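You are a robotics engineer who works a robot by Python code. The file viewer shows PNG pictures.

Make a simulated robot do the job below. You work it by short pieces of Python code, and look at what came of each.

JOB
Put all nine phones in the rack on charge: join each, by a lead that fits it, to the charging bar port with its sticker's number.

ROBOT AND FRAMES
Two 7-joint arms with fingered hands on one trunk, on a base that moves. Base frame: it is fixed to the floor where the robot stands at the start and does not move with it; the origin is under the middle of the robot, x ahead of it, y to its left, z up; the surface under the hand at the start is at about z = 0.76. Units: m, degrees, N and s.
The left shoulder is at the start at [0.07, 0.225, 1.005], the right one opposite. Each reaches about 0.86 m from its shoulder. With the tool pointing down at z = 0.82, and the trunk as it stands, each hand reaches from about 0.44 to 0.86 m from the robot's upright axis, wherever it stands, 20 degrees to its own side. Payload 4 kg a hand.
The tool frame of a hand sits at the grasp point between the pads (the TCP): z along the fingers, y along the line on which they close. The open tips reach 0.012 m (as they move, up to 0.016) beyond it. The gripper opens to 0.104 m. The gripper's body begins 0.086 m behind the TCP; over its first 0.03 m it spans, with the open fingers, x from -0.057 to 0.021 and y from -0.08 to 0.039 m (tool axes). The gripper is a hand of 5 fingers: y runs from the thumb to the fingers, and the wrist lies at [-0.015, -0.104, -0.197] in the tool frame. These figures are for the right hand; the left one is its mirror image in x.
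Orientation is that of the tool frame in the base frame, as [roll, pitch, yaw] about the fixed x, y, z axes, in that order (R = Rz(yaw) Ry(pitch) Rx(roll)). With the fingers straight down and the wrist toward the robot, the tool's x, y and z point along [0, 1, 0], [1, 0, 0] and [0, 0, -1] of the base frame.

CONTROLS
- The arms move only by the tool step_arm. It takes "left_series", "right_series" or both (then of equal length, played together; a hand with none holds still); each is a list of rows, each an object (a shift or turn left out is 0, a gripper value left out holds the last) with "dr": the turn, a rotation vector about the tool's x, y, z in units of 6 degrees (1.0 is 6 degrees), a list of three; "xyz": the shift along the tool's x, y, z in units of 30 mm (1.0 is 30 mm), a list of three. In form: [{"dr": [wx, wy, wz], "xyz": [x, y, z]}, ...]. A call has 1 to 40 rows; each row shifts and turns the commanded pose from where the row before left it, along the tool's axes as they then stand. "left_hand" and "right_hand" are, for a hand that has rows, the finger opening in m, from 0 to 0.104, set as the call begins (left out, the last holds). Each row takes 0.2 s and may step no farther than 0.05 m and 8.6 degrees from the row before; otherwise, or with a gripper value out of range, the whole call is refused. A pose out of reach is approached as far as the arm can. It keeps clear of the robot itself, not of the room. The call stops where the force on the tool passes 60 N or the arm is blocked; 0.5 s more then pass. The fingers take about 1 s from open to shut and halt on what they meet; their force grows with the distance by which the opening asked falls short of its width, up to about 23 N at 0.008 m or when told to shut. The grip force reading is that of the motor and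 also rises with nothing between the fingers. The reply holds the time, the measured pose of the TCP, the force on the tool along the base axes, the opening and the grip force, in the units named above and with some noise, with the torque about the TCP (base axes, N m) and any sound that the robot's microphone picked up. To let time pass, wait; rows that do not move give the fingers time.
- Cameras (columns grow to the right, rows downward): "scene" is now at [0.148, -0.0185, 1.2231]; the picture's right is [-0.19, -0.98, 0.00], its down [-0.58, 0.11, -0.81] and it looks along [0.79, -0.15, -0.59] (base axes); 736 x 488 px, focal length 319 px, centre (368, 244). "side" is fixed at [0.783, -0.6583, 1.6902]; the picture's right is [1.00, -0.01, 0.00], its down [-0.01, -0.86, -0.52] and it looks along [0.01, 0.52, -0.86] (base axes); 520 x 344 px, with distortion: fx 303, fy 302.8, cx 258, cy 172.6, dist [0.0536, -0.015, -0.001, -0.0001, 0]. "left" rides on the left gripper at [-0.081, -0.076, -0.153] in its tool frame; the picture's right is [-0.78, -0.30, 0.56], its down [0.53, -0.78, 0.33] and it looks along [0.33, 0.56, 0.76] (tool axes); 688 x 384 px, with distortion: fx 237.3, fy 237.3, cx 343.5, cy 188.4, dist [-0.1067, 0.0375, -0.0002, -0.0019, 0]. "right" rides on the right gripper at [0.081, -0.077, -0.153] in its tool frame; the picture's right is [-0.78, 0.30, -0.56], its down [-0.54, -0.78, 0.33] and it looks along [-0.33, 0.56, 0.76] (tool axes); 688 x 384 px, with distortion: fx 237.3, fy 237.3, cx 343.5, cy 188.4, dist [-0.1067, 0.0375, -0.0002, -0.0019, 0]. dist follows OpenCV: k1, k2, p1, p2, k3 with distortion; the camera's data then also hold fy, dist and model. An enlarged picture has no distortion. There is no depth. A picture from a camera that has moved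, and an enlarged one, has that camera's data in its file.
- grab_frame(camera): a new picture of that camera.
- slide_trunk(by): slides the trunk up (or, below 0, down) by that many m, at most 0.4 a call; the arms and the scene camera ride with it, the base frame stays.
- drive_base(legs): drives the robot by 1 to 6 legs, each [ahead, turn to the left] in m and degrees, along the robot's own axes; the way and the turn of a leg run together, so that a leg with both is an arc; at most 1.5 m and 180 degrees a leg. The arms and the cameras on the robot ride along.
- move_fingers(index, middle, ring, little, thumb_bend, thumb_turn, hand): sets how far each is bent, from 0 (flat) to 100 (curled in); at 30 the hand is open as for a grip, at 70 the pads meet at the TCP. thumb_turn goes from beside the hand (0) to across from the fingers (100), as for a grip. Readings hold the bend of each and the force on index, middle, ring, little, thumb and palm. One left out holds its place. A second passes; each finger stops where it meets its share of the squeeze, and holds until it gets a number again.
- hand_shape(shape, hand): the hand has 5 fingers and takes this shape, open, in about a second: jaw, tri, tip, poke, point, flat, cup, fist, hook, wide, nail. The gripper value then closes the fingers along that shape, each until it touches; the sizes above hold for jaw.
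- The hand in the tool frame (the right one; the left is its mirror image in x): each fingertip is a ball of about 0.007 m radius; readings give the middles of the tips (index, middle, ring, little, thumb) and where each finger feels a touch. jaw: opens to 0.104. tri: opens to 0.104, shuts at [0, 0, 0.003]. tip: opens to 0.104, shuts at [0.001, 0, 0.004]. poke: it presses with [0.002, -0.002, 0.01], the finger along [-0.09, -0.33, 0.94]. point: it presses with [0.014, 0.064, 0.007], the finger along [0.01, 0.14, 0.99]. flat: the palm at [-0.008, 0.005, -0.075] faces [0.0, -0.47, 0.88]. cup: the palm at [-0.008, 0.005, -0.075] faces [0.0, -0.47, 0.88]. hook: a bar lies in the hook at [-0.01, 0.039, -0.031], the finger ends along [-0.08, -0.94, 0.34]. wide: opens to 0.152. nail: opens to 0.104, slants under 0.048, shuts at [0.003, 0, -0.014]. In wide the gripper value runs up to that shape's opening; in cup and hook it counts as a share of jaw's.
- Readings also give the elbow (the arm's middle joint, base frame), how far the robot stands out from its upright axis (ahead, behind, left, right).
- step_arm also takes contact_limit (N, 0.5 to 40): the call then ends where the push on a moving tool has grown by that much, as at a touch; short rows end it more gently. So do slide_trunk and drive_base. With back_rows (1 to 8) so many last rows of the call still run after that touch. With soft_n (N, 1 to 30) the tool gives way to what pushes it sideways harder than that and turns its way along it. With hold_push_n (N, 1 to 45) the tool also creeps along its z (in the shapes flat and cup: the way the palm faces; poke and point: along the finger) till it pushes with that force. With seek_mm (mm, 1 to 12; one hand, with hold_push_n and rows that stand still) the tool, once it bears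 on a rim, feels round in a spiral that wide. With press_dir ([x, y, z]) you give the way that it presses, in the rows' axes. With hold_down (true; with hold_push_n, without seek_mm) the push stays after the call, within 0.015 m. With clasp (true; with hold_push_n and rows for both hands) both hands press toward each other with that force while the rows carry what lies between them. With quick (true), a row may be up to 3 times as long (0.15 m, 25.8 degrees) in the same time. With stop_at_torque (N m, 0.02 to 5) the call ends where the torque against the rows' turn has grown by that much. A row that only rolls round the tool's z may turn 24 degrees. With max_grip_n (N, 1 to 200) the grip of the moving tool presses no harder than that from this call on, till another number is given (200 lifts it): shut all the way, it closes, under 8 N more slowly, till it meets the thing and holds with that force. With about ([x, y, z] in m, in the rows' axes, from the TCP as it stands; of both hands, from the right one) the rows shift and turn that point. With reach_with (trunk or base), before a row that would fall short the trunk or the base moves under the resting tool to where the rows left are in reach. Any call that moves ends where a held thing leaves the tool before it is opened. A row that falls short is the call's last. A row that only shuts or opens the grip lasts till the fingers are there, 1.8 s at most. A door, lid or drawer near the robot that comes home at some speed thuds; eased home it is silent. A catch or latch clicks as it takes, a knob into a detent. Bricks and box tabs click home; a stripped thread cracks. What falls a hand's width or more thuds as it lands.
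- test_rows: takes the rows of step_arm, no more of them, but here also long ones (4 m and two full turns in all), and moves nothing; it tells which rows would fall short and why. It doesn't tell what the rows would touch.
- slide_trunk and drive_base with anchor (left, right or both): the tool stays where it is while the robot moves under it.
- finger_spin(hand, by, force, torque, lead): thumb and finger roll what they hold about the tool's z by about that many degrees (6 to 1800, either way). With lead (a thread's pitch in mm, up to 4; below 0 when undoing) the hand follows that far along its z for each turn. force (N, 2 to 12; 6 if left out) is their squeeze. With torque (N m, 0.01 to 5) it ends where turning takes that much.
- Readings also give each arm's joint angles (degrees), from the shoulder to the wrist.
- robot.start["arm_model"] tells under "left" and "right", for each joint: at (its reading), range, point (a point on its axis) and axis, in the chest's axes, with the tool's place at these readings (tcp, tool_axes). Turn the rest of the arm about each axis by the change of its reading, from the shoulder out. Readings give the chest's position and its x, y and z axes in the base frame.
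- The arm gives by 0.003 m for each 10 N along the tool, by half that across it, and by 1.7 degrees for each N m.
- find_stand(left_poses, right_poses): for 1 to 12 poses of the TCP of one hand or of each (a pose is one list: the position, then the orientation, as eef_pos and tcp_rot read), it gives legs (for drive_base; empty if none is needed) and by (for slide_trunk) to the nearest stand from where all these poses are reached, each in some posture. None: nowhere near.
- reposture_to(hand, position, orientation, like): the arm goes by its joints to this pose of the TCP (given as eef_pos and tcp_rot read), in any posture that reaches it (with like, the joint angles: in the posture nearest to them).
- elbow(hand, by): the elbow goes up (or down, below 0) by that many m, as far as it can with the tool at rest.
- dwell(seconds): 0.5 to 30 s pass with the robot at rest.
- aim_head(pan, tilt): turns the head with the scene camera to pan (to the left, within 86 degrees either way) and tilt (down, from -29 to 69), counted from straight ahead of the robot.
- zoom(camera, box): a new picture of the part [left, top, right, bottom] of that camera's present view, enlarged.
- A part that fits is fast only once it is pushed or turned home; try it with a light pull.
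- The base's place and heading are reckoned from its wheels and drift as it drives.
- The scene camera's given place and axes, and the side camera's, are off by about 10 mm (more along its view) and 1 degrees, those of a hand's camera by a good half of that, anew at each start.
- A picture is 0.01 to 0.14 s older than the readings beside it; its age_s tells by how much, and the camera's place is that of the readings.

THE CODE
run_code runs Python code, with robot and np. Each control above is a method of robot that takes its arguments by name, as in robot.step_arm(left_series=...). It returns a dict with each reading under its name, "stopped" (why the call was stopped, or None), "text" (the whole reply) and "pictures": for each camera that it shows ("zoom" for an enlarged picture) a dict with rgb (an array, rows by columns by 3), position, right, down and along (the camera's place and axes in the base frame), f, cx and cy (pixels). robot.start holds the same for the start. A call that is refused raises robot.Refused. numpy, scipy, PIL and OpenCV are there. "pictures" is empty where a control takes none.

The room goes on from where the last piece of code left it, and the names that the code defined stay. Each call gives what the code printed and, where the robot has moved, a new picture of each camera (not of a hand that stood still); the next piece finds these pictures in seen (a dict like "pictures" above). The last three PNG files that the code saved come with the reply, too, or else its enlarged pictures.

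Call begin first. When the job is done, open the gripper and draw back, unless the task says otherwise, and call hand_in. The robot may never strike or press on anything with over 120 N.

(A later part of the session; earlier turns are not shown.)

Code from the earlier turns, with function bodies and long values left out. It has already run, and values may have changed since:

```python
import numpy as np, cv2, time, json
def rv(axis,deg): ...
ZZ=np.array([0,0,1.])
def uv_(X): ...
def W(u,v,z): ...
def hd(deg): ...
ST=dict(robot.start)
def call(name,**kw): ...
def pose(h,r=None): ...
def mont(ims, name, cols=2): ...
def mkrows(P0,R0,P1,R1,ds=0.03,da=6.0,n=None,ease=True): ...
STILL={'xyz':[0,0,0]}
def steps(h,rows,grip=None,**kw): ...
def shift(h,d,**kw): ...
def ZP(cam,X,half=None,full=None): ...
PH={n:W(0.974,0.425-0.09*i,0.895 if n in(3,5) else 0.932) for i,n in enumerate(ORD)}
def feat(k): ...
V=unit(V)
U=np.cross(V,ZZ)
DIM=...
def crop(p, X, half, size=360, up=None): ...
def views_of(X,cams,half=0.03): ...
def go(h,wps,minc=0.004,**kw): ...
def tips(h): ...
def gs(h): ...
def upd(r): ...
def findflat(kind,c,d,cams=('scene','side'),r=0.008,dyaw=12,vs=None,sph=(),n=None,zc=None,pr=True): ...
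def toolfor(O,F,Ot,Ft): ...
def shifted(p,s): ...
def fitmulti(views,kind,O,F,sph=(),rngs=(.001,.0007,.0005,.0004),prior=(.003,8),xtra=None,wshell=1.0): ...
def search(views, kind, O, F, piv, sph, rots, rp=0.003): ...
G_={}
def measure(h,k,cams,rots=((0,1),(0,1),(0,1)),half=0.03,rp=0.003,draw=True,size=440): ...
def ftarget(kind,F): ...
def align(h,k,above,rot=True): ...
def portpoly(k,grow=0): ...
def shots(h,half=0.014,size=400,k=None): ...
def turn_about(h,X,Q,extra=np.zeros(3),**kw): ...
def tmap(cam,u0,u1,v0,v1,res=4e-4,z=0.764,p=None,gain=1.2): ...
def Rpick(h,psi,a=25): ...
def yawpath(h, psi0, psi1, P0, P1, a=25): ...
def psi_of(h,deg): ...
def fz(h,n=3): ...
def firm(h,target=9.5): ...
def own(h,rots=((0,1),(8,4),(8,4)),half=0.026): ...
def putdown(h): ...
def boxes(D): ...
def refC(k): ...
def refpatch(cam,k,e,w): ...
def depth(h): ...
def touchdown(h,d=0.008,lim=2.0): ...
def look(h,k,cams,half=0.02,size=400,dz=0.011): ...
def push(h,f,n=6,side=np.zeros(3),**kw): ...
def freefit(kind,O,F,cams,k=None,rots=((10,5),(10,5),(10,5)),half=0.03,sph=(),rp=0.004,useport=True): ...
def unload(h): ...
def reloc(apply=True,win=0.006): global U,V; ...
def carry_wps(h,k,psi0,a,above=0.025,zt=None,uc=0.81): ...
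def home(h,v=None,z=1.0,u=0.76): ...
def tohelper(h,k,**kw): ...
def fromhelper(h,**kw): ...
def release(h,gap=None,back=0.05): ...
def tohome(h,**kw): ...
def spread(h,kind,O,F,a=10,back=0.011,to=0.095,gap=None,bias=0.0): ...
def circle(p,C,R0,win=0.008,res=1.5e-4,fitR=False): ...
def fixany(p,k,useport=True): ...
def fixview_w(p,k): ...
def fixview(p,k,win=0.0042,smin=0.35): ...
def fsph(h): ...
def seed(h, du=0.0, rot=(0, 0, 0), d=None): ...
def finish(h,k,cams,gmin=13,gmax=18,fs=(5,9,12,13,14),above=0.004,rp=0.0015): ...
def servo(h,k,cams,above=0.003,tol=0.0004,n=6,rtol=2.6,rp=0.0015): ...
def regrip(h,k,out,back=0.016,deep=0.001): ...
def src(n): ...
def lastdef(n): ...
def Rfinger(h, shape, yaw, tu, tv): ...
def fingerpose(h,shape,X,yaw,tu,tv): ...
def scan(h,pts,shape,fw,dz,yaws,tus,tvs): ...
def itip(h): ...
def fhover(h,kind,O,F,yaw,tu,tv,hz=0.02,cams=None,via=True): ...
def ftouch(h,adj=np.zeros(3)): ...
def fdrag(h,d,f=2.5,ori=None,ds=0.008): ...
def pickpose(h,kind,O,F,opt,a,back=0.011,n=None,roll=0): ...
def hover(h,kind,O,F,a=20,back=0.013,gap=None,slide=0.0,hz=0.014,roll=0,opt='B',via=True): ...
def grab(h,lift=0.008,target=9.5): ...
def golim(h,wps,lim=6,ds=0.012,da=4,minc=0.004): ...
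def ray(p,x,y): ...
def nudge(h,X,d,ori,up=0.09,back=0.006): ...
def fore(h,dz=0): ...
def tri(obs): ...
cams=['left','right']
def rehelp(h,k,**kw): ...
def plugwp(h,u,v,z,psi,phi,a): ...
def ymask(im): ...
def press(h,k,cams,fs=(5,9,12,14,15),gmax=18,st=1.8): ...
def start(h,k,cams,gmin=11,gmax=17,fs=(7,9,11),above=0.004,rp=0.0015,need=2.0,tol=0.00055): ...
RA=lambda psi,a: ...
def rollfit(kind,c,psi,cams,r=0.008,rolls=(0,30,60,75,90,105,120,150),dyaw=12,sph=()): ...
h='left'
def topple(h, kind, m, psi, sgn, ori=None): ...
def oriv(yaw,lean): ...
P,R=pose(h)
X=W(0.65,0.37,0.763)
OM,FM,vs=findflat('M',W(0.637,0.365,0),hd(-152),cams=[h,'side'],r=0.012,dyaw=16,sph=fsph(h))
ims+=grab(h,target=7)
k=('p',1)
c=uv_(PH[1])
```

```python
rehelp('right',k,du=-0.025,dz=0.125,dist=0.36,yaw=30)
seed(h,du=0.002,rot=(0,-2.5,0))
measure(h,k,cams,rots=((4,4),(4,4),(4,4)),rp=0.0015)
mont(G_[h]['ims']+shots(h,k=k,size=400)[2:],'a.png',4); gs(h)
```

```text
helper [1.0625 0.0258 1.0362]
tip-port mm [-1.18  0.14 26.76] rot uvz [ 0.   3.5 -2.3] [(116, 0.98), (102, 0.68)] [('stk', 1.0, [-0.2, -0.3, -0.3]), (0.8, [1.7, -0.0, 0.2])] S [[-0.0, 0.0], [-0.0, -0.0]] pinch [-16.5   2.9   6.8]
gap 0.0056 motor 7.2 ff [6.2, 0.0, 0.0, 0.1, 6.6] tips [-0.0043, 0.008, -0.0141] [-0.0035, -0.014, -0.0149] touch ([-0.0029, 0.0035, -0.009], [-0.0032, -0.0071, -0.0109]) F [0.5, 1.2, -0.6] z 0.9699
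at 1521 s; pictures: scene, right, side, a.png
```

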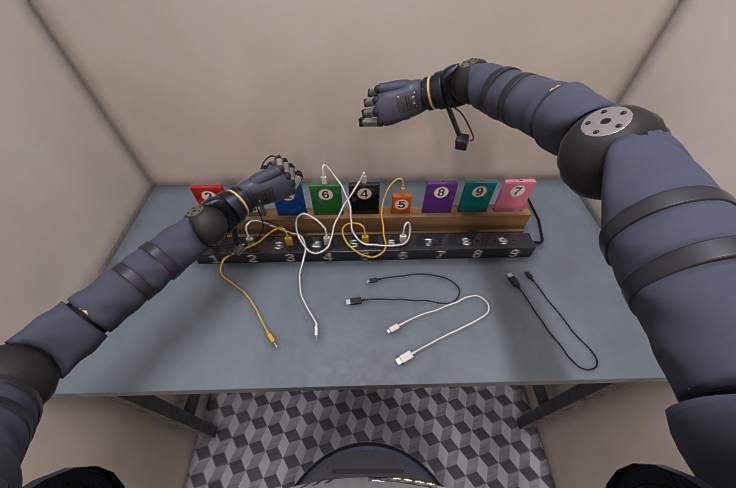

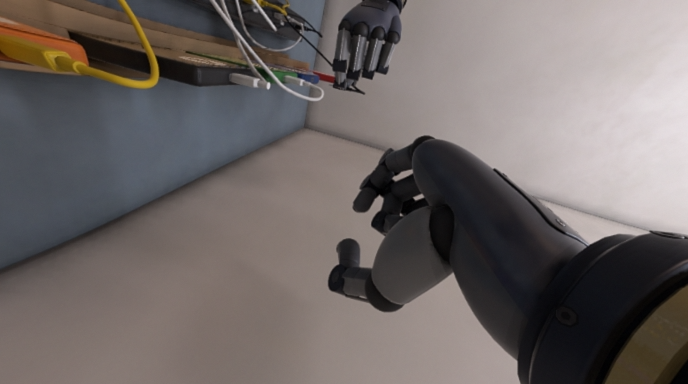

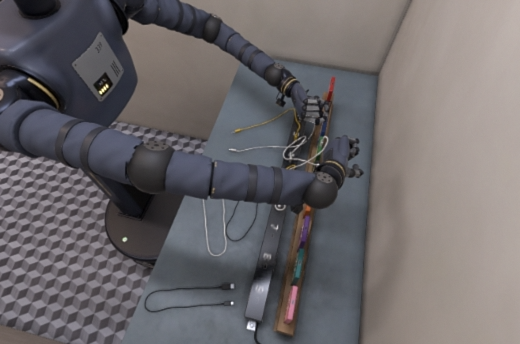

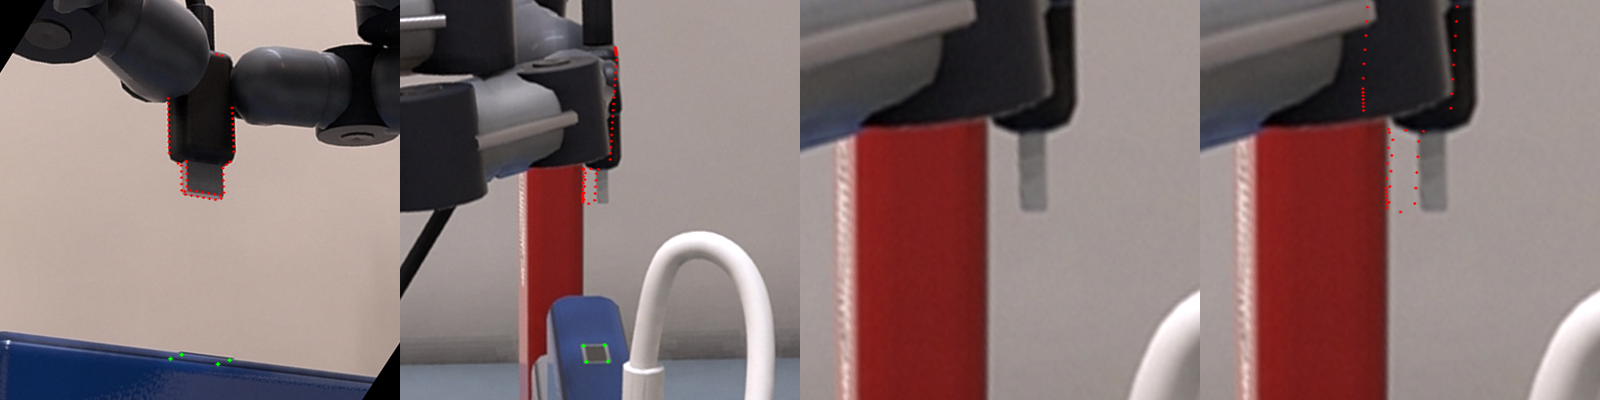

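```python
seed(h,du=0.0018,rot=(0,-3.5,0))
measure(h,k,cams,rots=((0,1),(0,1),(0,1)),rp=0.0003)
ims=shots(h,k=k,size=300)[1::2]
P,R=align(h,k,0.004); go(h,[(P,R)],ds=0.008,minc=0.001); steps(h,[STILL]*2)
measure(h,k,cams,rots=((0,1),(0,1),(4,4)),rp=0.0012)
mont(ims+shots(h,k=k,size=300),'a.png',6); gs(h)
```

```text
tip-port mm [ 0.95 -1.   27.42] rot uvz [-1.6 -1.5 -2.3] [(114, 0.95), (109, 0.7)] [('stk', 1.0, [-0.2, -0.3, -0.2]), (0.8, [1.6, -0.0, 0.2])] S [[0.0, -0.0], [0.0, -0.0]] pinch [-16.3   2.5   7.1]
tip-port mm [0.14 0.59 4.32] rot uvz [-1.5 -0.5  1.6] [(113, 0.96), (95, 0.72)] [('stk', 1.0, [-0.2, -0.5, -0.1]), (0.78, [1.6, -0.1, 0.1])] S [[0.0, -0.0], [0.0, -0.0]] pinch [-16.2   2.3   6.9]
gap 0.0056 motor 7.4 ff [6.4, 0.0, 0.0, 0.0, 6.6] tips [-0.0043, 0.008, -0.0141] [-0.0035, -0.014, -0.0149] touch ([-0.0026, 0.0031, -0.0091], [-0.0033, -0.0074, -0.0116]) F [0.4, 0.0, -0.4] z 0.9464
at 1523 s; pictures: scene, left, side, a.png
```

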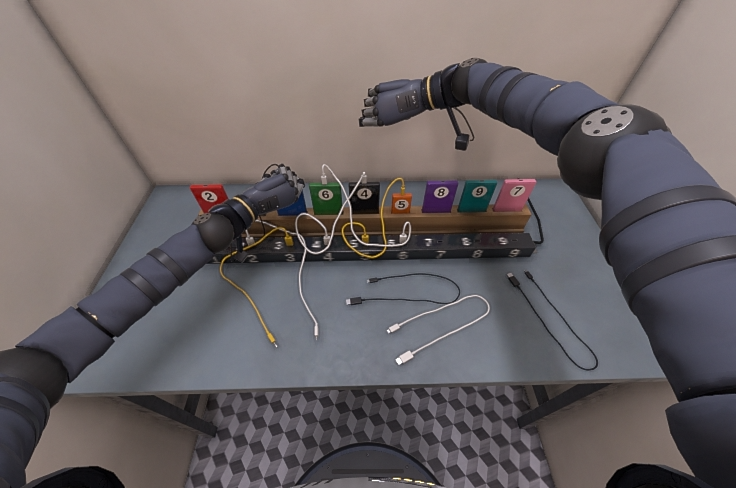

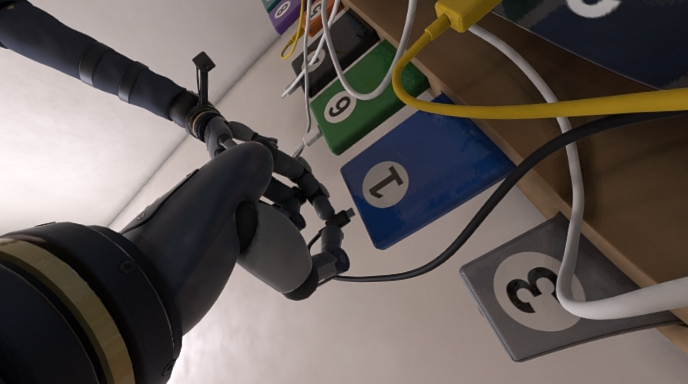

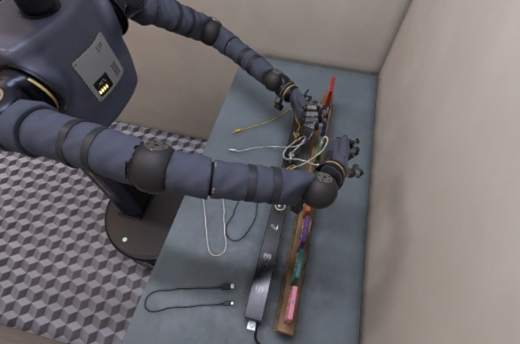

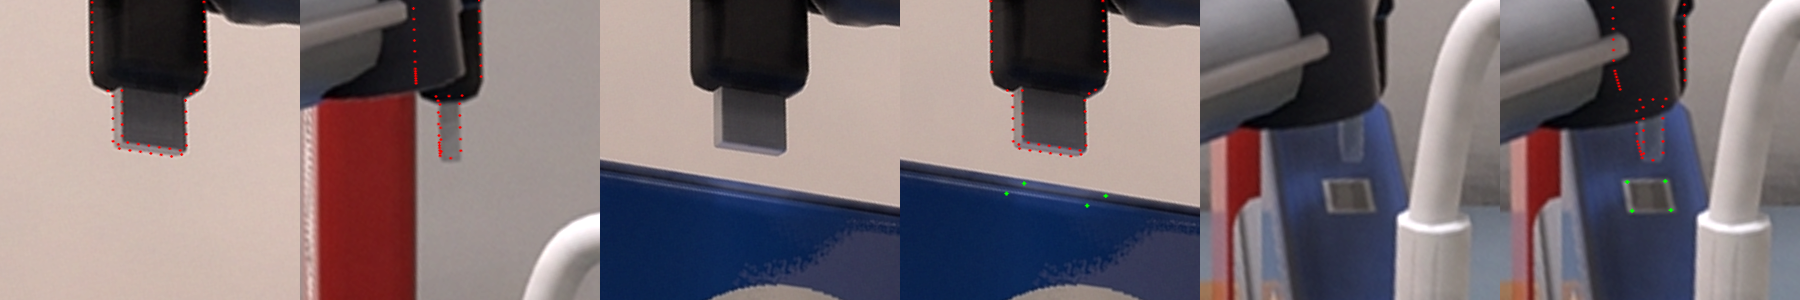

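```python
ims=start(h,k,cams,gmin=8,gmax=13,fs=(6,),above=0.003,rp=0.001,need=1.2,tol=0.00045); ims+=look(h,k,['right'],size=300); mont(ims,'a.png',5)
```

```text
tip-port mm [0.3  0.66 4.49] rot uvz [-1.6 -0.6  1.5] [(113, 0.95), (97, 0.66)] [('stk', 1.0, [-0.2, -0.5, -0.1]), (0.8, [1.6, -0.1, 0.1])] S [[0.0, -0.0], [0.0, -0.0]] pinch [-16.2   2.2   7. ]
tip-port mm [ 0.51 -0.27  4.  ] rot uvz [-1.4 -0.6  1.6] [(111, 0.96), (86, 0.73)] [('stk', 1.0, [0.5, 0.8, -0.3]), (0.79, [1.6, -0.1, 0.1])] S [[0.0, -0.0], [0.0, -0.0]] pinch [-16.1   1.4   5.3]
tip-port mm [-0.38 -0.22  4.04] rot uvz [-1.6 -0.6  1.7] [(109, 0.91), (95, 0.71)] [('stk', 1.0, [0.1, -0.2, -1.4]), (0.77, [1.6, -0.0, 0.2])] S [[0.0, -0.0], [0.0, -0.0]] pinch [-14.6   2.3   7. ]
touchdown True hand depth 1.6 heard None
push 4 hand depth 2.1 F [-0.8 -0.2  2.9] gap 0.0053 grip 7.7 heard None
push 6 hand depth 4.3 F [-1.2  0.4  4.9] gap 0.0053 grip 11.6 heard None
gap 0.0053 motor 11.6 ff [10.3, 0.0, 0.0, 0.0, 10.9] tips [-0.0043, 0.008, -0.0141] [-0.0026, -0.0128, -0.0138] touch ([-0.0002, 0.0027, -0.0079], [-0.0003, -0.0082, -0.008]) F [-1.0, 0.8, 5.0] z 0.9374
at 1531 s; pictures: scene, left, side, a.png
```

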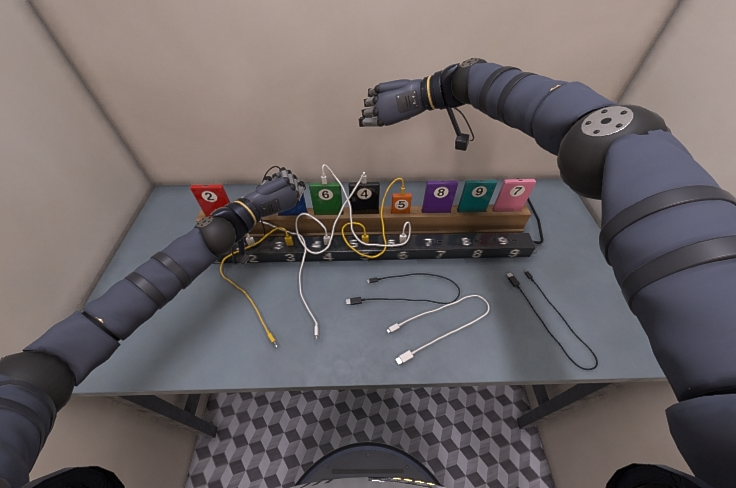

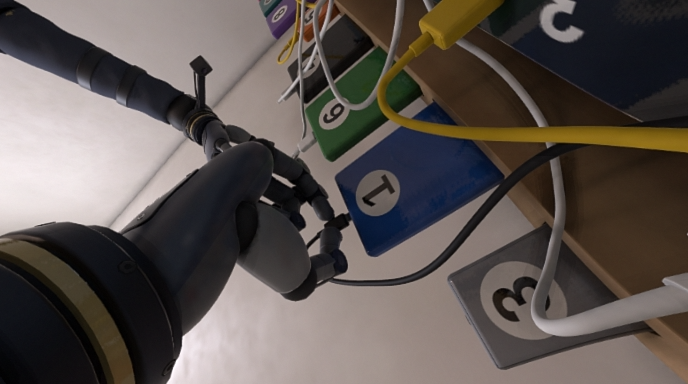

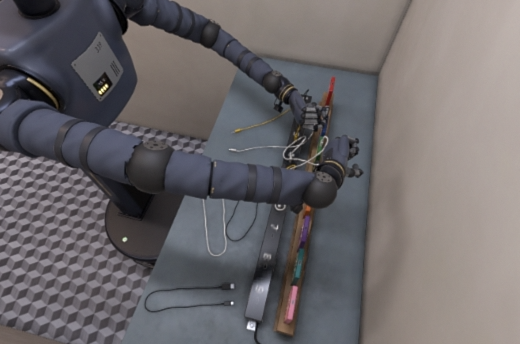

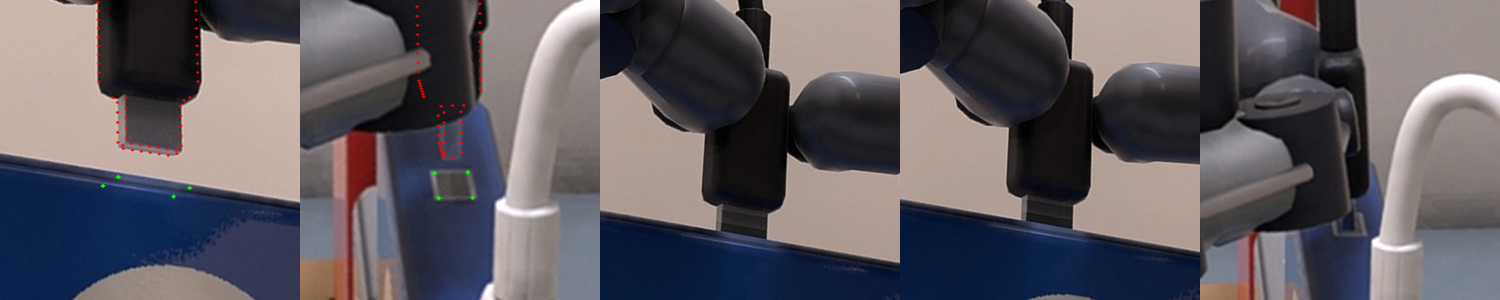

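```python
ims=look(h,k,cams,size=300,half=0.014,dz=0.006)
r=push(h,8,n=6,grip=0.0,max_grip_n=16.0,side=-U*0.0005); ims+=look(h,k,cams,size=300,half=0.014,dz=0.006)
gs(h); mont(ims,'a.png',4)
```

```text
push 8 hand depth 8.1 F [-1.1 -0.9  4.7] gap 0.0031 grip 16.4 heard None
gap 0.0031 motor 16.4 ff [14.2, 0.1, 0.1, 0.0, 14.2] tips [-0.003, 0.0096, -0.0131] [-0.0013, -0.0122, -0.0133] touch ([0.0006, 0.0036, -0.0078], [0.0025, -0.0068, -0.0073]) F [-1.8, 0.2, 6.1] z 0.9336
at 1533 s; pictures: scene, left, side, a.png
```

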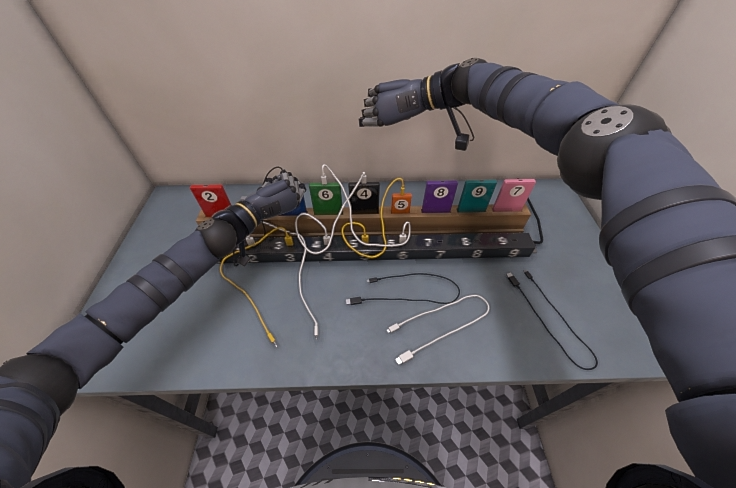

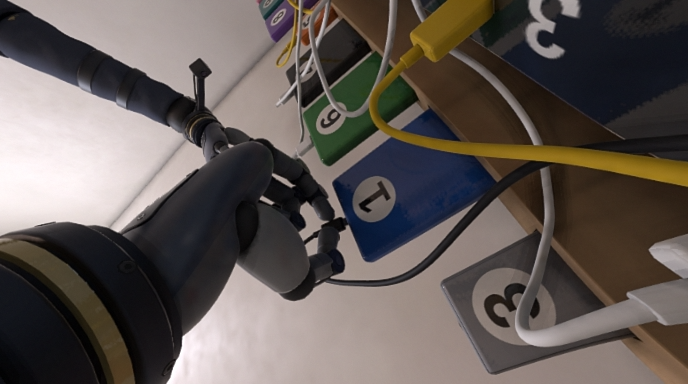

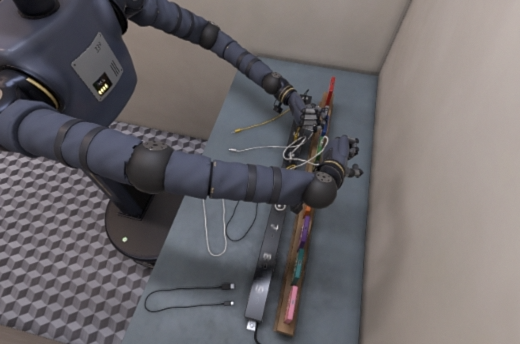

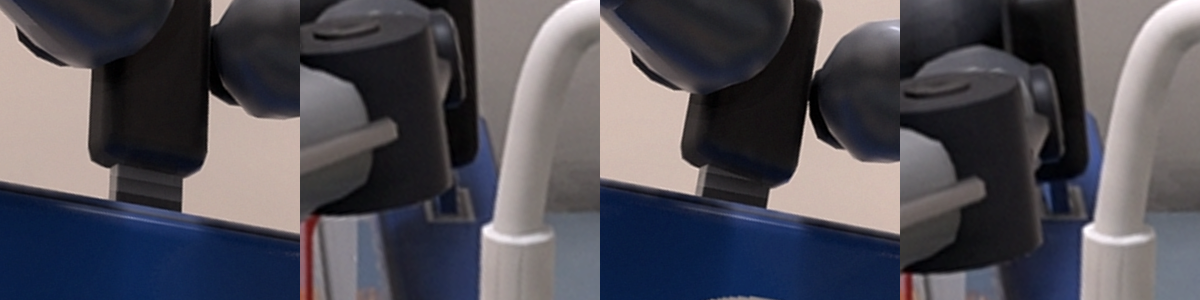

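```python
r=push(h,5.5,n=6,side=V*0.0013); ims=look(h,k,cams,size=300,half=0.014,dz=0.006)
gs(h); mont(ims,'a.png',4)
```

```text
push 5.5 hand depth 7.9 F [-1.3 -2.   5.7] gap 0.0031 grip 16.0 heard None
gap 0.0031 motor 16.0 ff [14.6, 0.0, 0.0, 0.1, 13.6] tips [-0.003, 0.0096, -0.0131] [-0.0003, -0.0122, -0.0148] touch ([0.001, 0.0039, -0.007], [0.0034, -0.0072, -0.0071]) F [-0.9, -1.7, 4.2] z 0.9338
at 1534 s; pictures: scene, side, a.png
```

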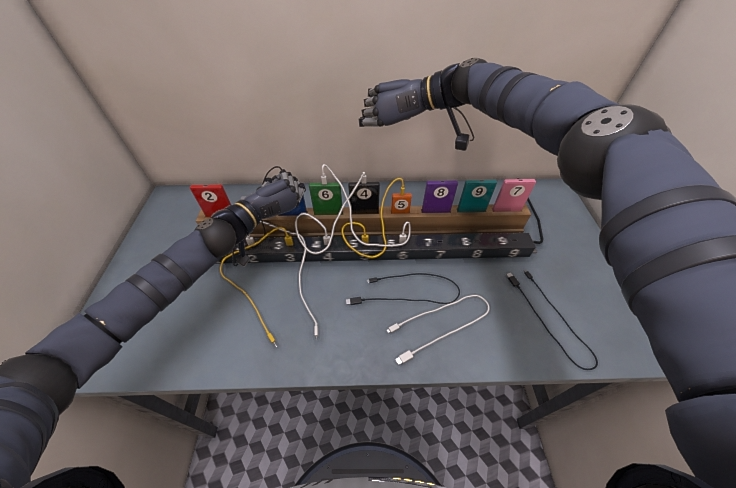

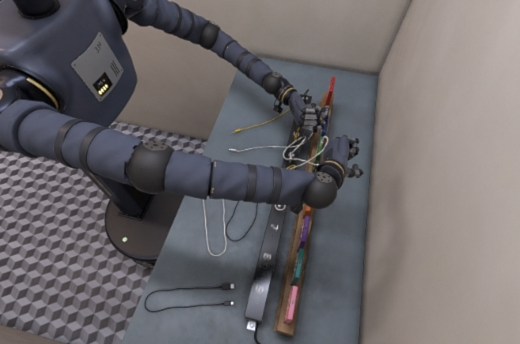

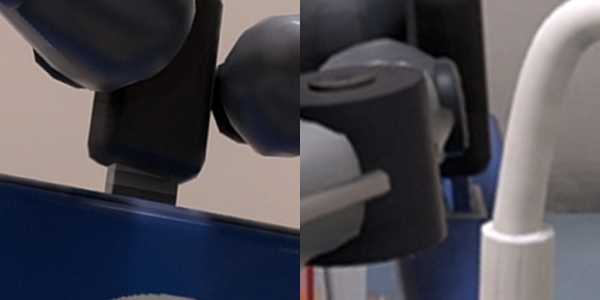

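```python
code='''
def regrip(h,k,out,back=0.016,deep=0.001,wide=0.009):
    g=G_[h]; C=feat(k)[0]; D=DIM[g['kind']]
    F=fz(h,2); Fl=np.array(ST[h+'_mean force']); Fl[2]=0
    if np.linalg.norm(Fl)>1.2: shift(h,Fl*0.0003)
    unload(h); steps(h,[STILL]*4,grip=D['W']+wide); ims=look(h,k,[h],size=300)
    for it in range(2):
        p=ZP(h,C+ZZ*0.01,0.03); q=fixany(p,k,useport=False); off=q['position']-p['position']
        t=tips(h)[[0,4]].mean(0)+off; tg=C+ZZ*(out+back)-U*deep; print('regrip',q['fx'],np.round(uv_(tg-t)*1000,1))
        if it==0 or np.linalg.norm(tg-t)>0.0012: shift(h,(tg-t)*(1 if it==0 else 0.6),ds=0.003); steps(h,[STILL])
    ims+=look(h,k,[h],size=300)
    steps(h,[STILL]*5,grip=0.0,max_grip_n=6); gs(h); g['z0']=pose(h)[0][2]+(D['ls']-out)
    return ims+look(h,k,[h],size=300)
'''
open('lib43.py','a').write(code); exec(code)
ims=regrip(h,k,0.0036,back=0.014,deep=0.0005,wide=0.006)
ims+=look(h,k,['right'],size=300); mont(ims,'a.png',4)
```

```text
unloaded [-0.7 -0.4  1.4]
regrip ('stk', 1.0, [-0.0, -0.4, -0.7]) [8.  2.8 3.6]
regrip ('stk', 1.0, [-0.4, -1.3, -1.9]) [0.6 0.3 0.4]
gap 0.0068 motor 6.3 ff [5.4, 0.0, 0.1, 0.1, 4.5] tips [-0.0036, 0.0098, -0.0129] [-0.0029, -0.0119, -0.016] touch ([-0.0038, 0.0048, -0.014], [-0.0031, -0.0049, -0.0162]) F [-0.6, -0.3, 0.4] z 0.9389
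at 1545 s; pictures: scene, left, side, a.png
```

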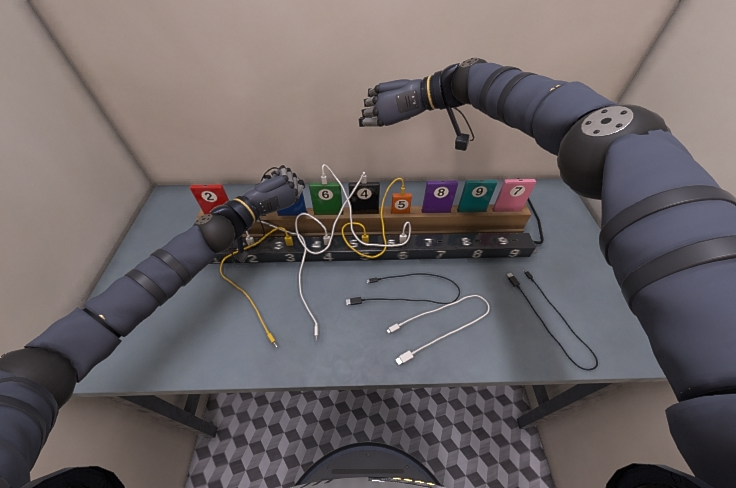

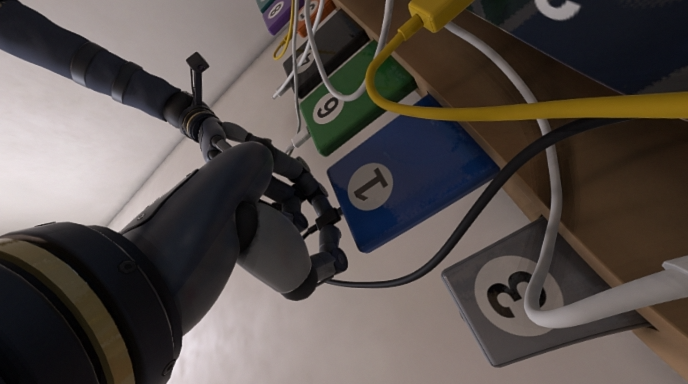

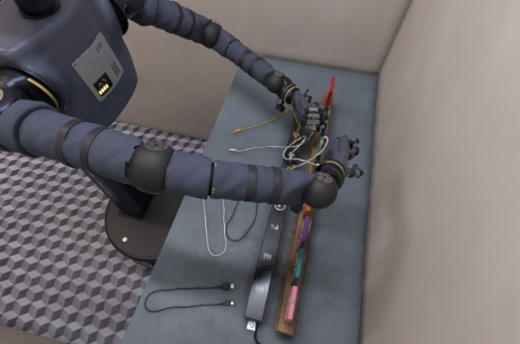

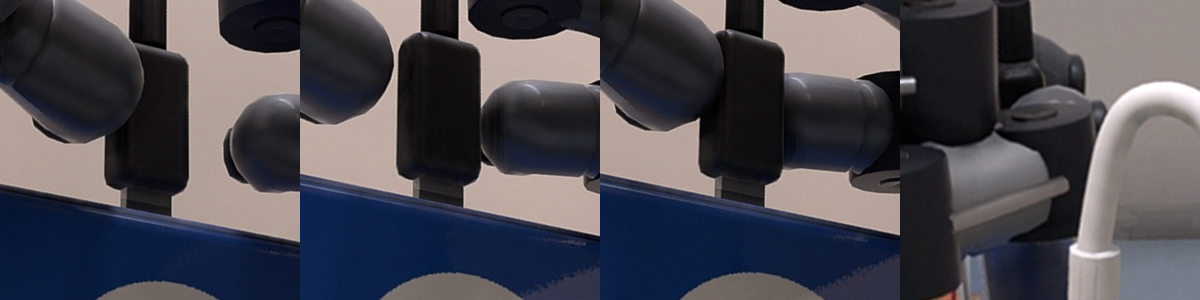

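```python
G_[h]['gmin']=10
ims=press(h,k,cams,fs=(5,8,10,12,13),gmax=16,st=1.3)
gs(h); ims+=look(h,k,cams[1:],size=300); mont([np.clip(i*1.3,0,255).astype(np.uint8) for i in ims],'a.png',3)
```

```text
push 5 hand depth 4.8 F [ 0.3 -1.   3.5] gap 0.0055 grip 10.8 heard None
push 8 hand depth 6.9 F [ 0.9 -1.6  7. ] gap 0.0051 grip 15.5 heard None
push 10 hand depth 7.2 F [ 0.3 -1.5  9.3] gap 0.0043 grip 16.1 heard None
SLIPPING
gap 0.0043 motor 16.1 ff [14.9, 0.0, 0.1, 0.0, 12.9] tips [-0.0022, 0.0086, -0.0124] [-0.0015, -0.0118, -0.016] touch ([-0.0036, 0.0047, -0.0126], [-0.0018, -0.0064, -0.0145]) F [0.6, -1.9, 9.7] z 0.9341
at 1550 s; pictures: scene, side, a.png
```

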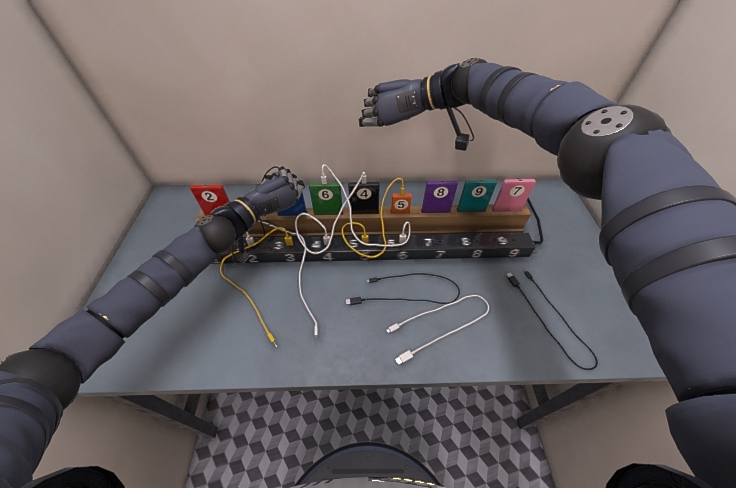

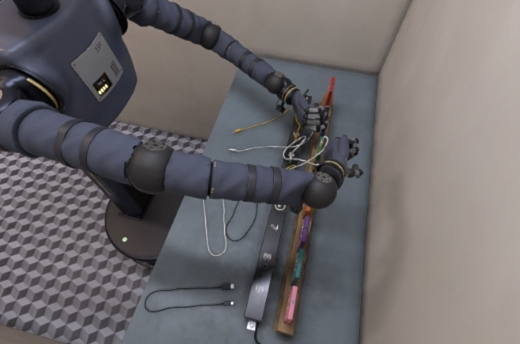

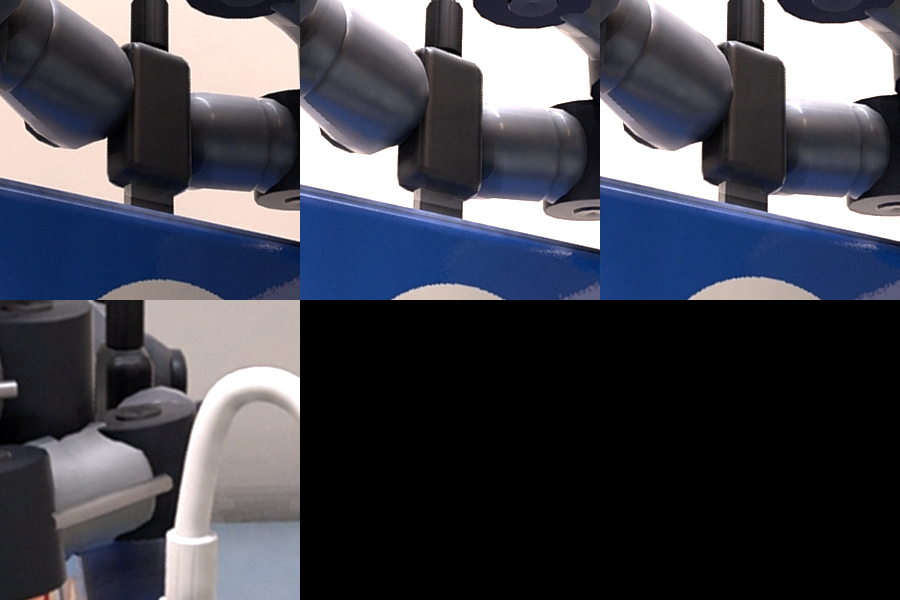

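```python
ims=press(h,k,cams,fs=(12,13,14),gmax=16,st=1.3)
gs(h); ims+=look(h,k,cams[1:],size=300); mont([np.clip(i*1.2,0,255).astype(np.uint8) for i in ims],'a.png',4)
```

```text
push 12 hand depth 6.7 F [ 0.7 -1.5 10.9] gap 0.0042 grip 16.0 heard None
push 13 hand depth 8.6 F [ 1.  -2.  12.2] gap 0.0041 grip 16.1 heard None
push 14 hand depth 8.6 F [ 1.4 -1.8 13. ] gap 0.004 grip 16.0 heard None
gap 0.004 motor 16.0 ff [14.0, 0.0, 0.1, 0.0, 13.4] tips [-0.0022, 0.0086, -0.0124] [-0.0003, -0.0116, -0.0159] touch ([-0.0023, 0.0052, -0.0131], [0.0002, -0.0053, -0.0155]) F [1.3, -1.5, 13.3] z 0.9327
at 1555 s; pictures: scene, left, side, a.png
```

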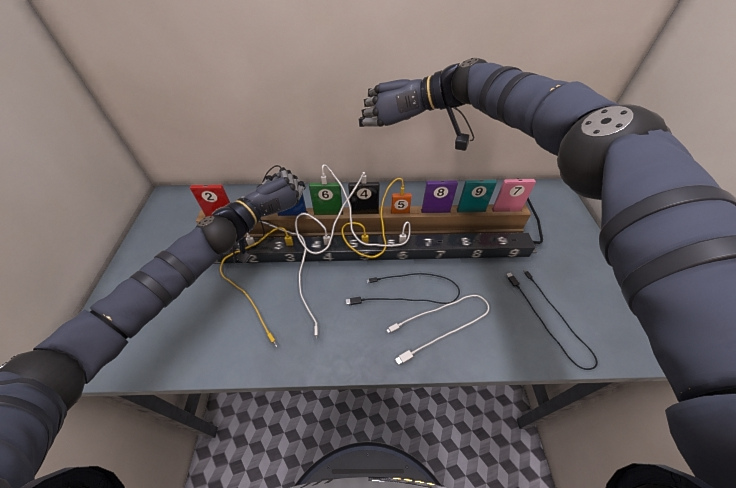

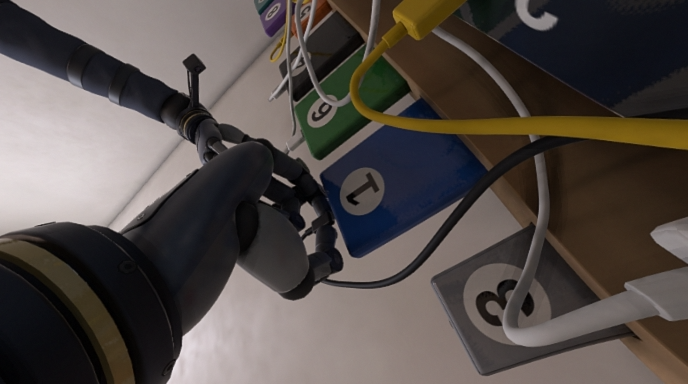

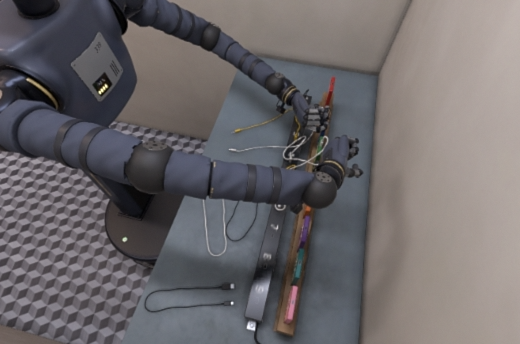

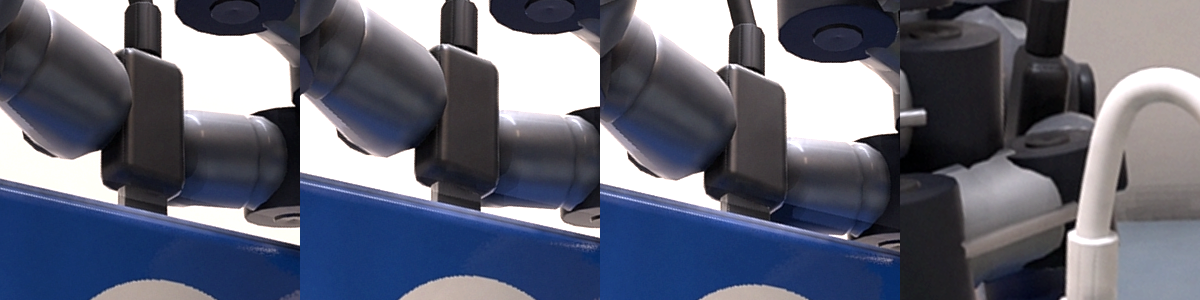

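```python
ims=regrip(h,k,0.0025,back=0.0165,deep=0.001,wide=0.007)
ims+=look(h,k,['right'],size=300)
G_[h]['gmin']=10
g=G_[h]; side=np.zeros(3)
code='''
def press(h,k,cams,fs=(5,9,12,14,15),gmax=18,st=1.8):
    g=G_[h]; ims=[]; side=np.zeros(3); ls=DIM[g['kind']]['ls']*1000; g['snap']=False; TH=V*(1 if h=='left' else -1)
    for f in fs:
        r=push(h,f,n=7,side=side,grip=0.0,max_grip_n=float(min(gmax,max(g.get('gmin',13),f*1.9))))
        F=np.array(r[h+'_mean force']); fu=F@U; side=U*np.clip(fu*0.0005,-0.001,0.001) if abs(fu)>0.5 else np.zeros(3)
        e=st*min(1,f/10)+F@TH
        if abs(e)>0.6: side=side+TH*np.clip(e*0.0005,-0.001,0.001)
        ims+=look(h,k,cams[:1],size=300)
        if r.get('heard')=='snap': g['snap']=True; break
        if r[h+'_finger_gap']<DIM[g['kind']]['W']-0.0085 or depth(h)>ls+7: print('SLIPPING'); break
    return ims
'''
open('lib43.py','a').write(code); exec(code)
ims+=press(h,k,cams,fs=(6,10,12,14),gmax=17,st=0.8)
gs(h); mont([np.clip(i*1.2,0,255).astype(np.uint8) for i in ims],'a.png',4)
```

```text
unloaded [ 0.8 -2.5  3.2]
regrip ('stk', 1.0, [-0.3, -0.3, 0.3]) [-1.1 -0.5  6.3]
regrip ('stk', 1.0, [0.2, 0.1, -0.6]) [-2.3 -1.5 -0.5]
gap 0.0064 motor 6.2 ff [5.3, 0.1, 0.0, 0.0, 5.3] tips [-0.0039, 0.0087, -0.0139] [-0.0023, -0.0132, -0.0153] touch ([-0.004, 0.0038, -0.0145], [-0.002, -0.0073, -0.0148]) F [-0.5, 0.7, -0.5] z 0.9387
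push 6 hand depth 5.3 F [ 0.2 -0.8  4.4] gap 0.0049 grip 11.7 heard None
push 10 hand depth 6.5 F [-0.4 -1.9  8.2] gap 0.0048 grip 16.1 heard None
push 12 hand depth 8.1 F [-0.4 -3.  11. ] gap 0.0047 grip 17.2 heard None
push 14 hand depth 10.1 F [-0.6 -3.  12.6] gap 0.0047 grip 16.9 heard None
gap 0.0047 motor 16.9 ff [14.3, 0.0, 0.0, 0.0, 15.2] tips [-0.0041, 0.0082, -0.015] [0.0016, -0.0113, -0.0162] touch ([-0.0024, 0.0041, -0.0137], [0.0006, -0.0059, -0.0161]) F [-1.9, -3.1, 13.3] z 0.9321
at 1573 s; pictures: scene, left, side, a.png
```

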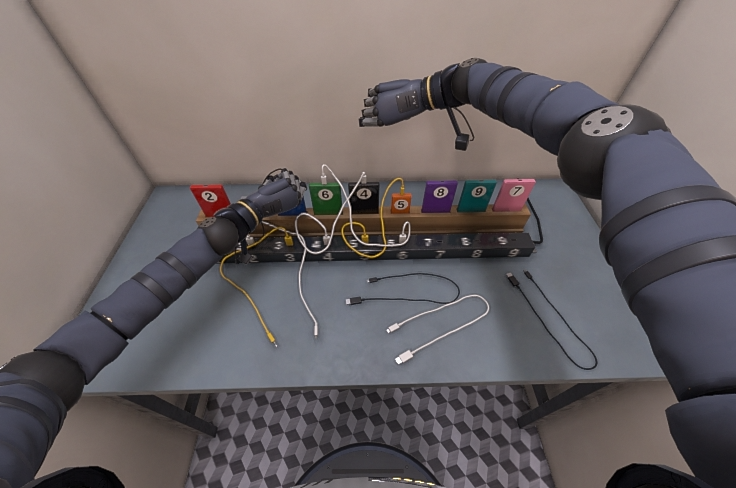

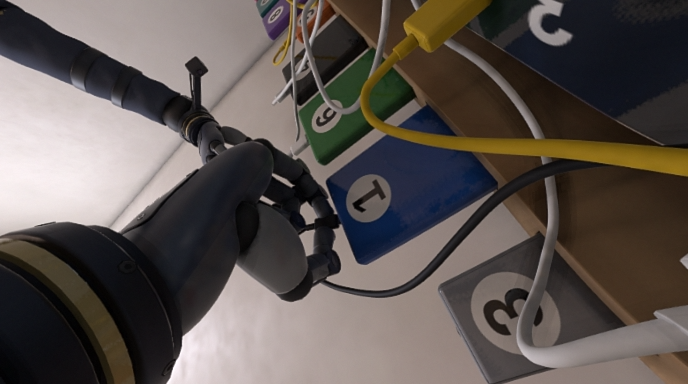

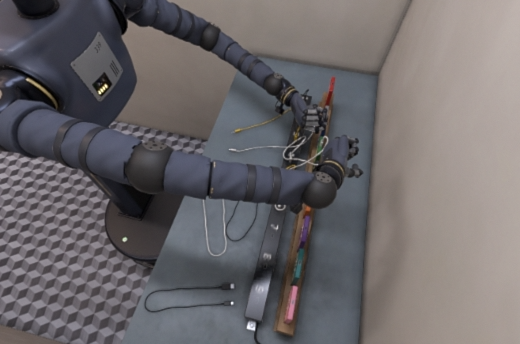

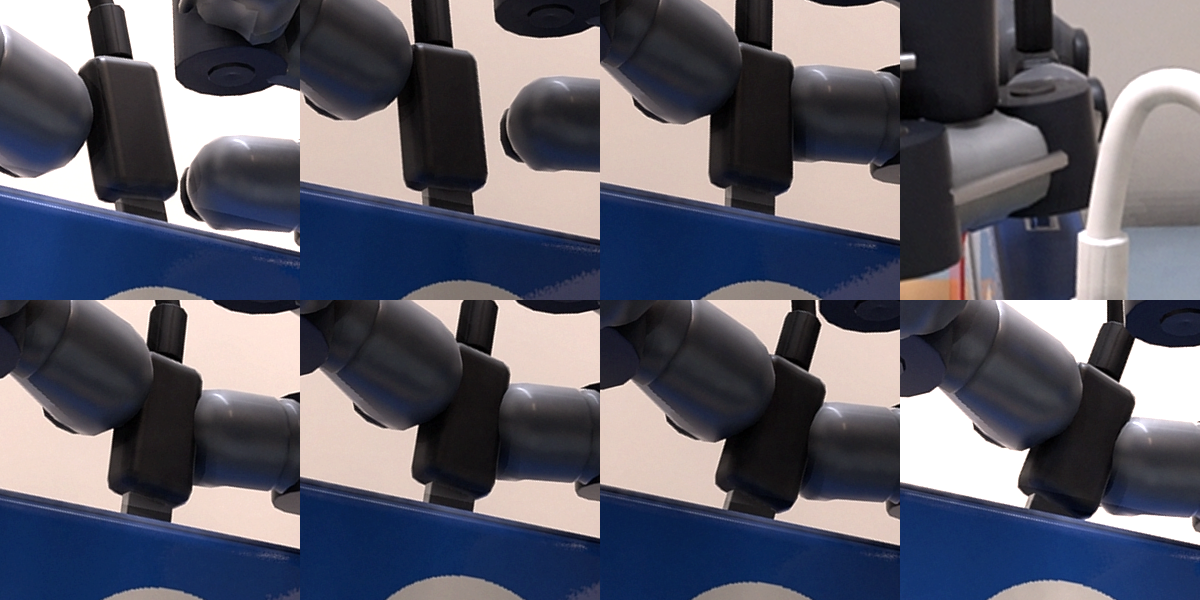

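```python
code='''
def rollhand(h,deg):
    # turn about U through the pinch so that the thumb goes down
    P,R=pose(h); c=tips(h)[[0,4]].mean(0); Q=rv(U,deg*(-1 if h=='left' else 1)); go(h,[(c+Q@(P-c),Q@R)],ds=0.004,da=2,minc=0.0)
    t=tips(h)[[0,4]]; print('thumb-index dz mm',round((t[1,2]-t[0,2])*1000,1))
'''
open('lib43.py','a').write(code); exec(code)
shift(h,ZZ*0.002+V*0.0025,ds=0.001); steps(h,[STILL]*3,grip=0.0,max_grip_n=6); shift(h,ZZ*0.001+V*0.001)
ims=look(h,k,[h],size=300); print(fz(h,2))
steps(h,[STILL]*4,grip=DIM['M']['W']+0.007); ims+=look(h,k,[h],size=300)
t=tips(h)[[0,4]]; print('dz',(t[1,2]-t[0,2])*1000)
shift(h,ZZ*0.002); rollhand(h,8)
ims+=regrip(h,k,0.0028,back=0.0145,deep=0.001,wide=0.007)[1:]
mont([np.clip(i*1.2,0,255).astype(np.uint8) for i in ims],'a.png',4)
```

```text
[-0.4885 -2.4431  5.38  ]
dz 1.3693667447517432
thumb-index dz mm -2.8
unloaded [0.  0.6 2.3]
regrip ('stk', 1.0, [0.2, 0.3, -0.2]) [ 1.2 -1.4  8.4]
regrip ('stk', 1.0, [-0.4, -0.5, 0.5]) [ 1.6  2.9 -0. ]
gap 0.0077 motor 6.0 ff [4.7, 0.0, 0.1, 0.0, 3.9] tips [-0.004, 0.0109, -0.0138] [-0.003, -0.0116, -0.0145] touch ([-0.0045, 0.005, -0.0143], [-0.0028, -0.0058, -0.0144]) F [-0.7, 0.4, 0.0] z 0.9369
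at 1587 s; pictures: scene, left, side, a.png
```

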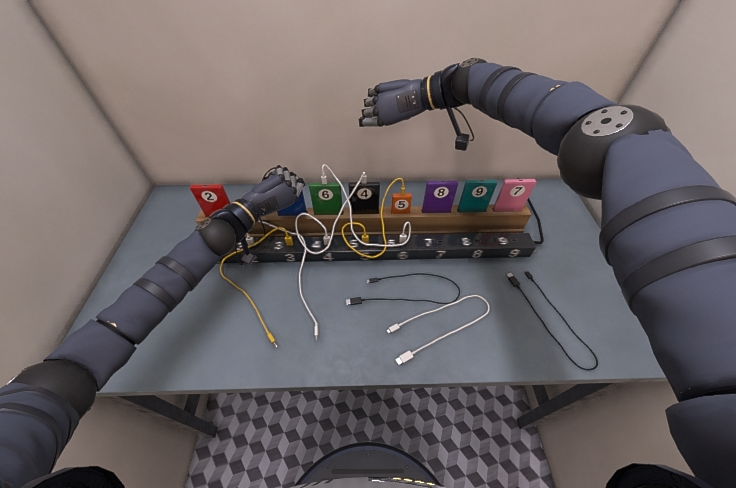

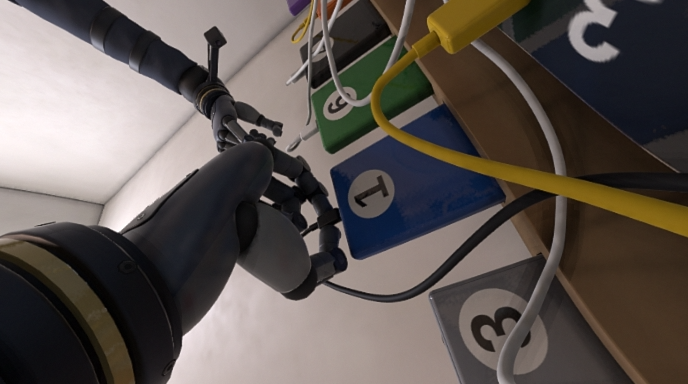

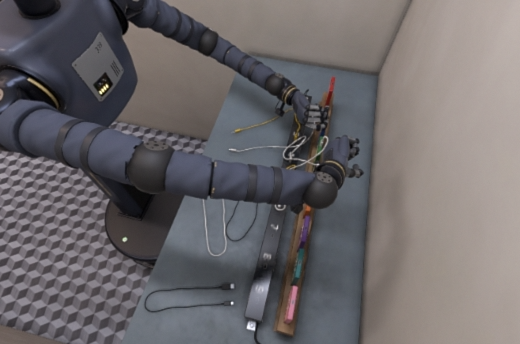

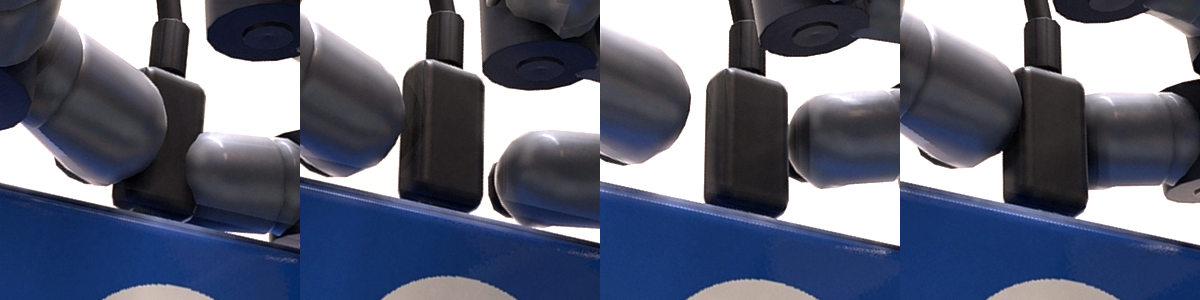

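```python
code='''
def tug(h,k,cams,f=3.0):
    unload(h); P,R=pose(h); r=call('step_arm',contact_limit=f+1.0,**{h+'_series':mkrows(P,R,P+ZZ*0.005,R,0.0005,ease=False)})
    F=fz(h,2); print('tug stopped',bool(r['stopped']),'F',np.round(F,1),'rise mm',round((pose(h)[0][2]-P[2])*1000,1),'heard',r.get('heard'))
    ims=look(h,k,cams,size=300)
    if F[2]<-0.8: shift(h,ZZ*F[2]*0.0004)
    return ims
'''
open('lib43.py','a').write(code); exec(code)
ims=[]
for f in (6,10,12):
    r=push(h,f,n=7,grip=0.0,max_grip_n=float(min(16,f*1.8))); ims+=look(h,k,[h],size=300)
    if r.get('heard')=='snap': break
ims+=tug(h,k,[h])
mont([np.clip(i*1.2,0,255).astype(np.uint8) for i in ims],'a.png',4)
```

```text
push 6 hand depth 5.1 F [ 0.4 -0.4  4.1] gap 0.0065 grip 11.4 heard None
push 10 hand depth 2.9 F [ 1.5 -2.5  9.7] gap 0.0056 grip 16.0 heard snap
unloaded [ 0.3 -3.4  2.1]
tug stopped False F [-0.2 -1.8 -2.4] rise mm 1.9 heard None
at 1598 s; pictures: scene, left, side, a.png
```

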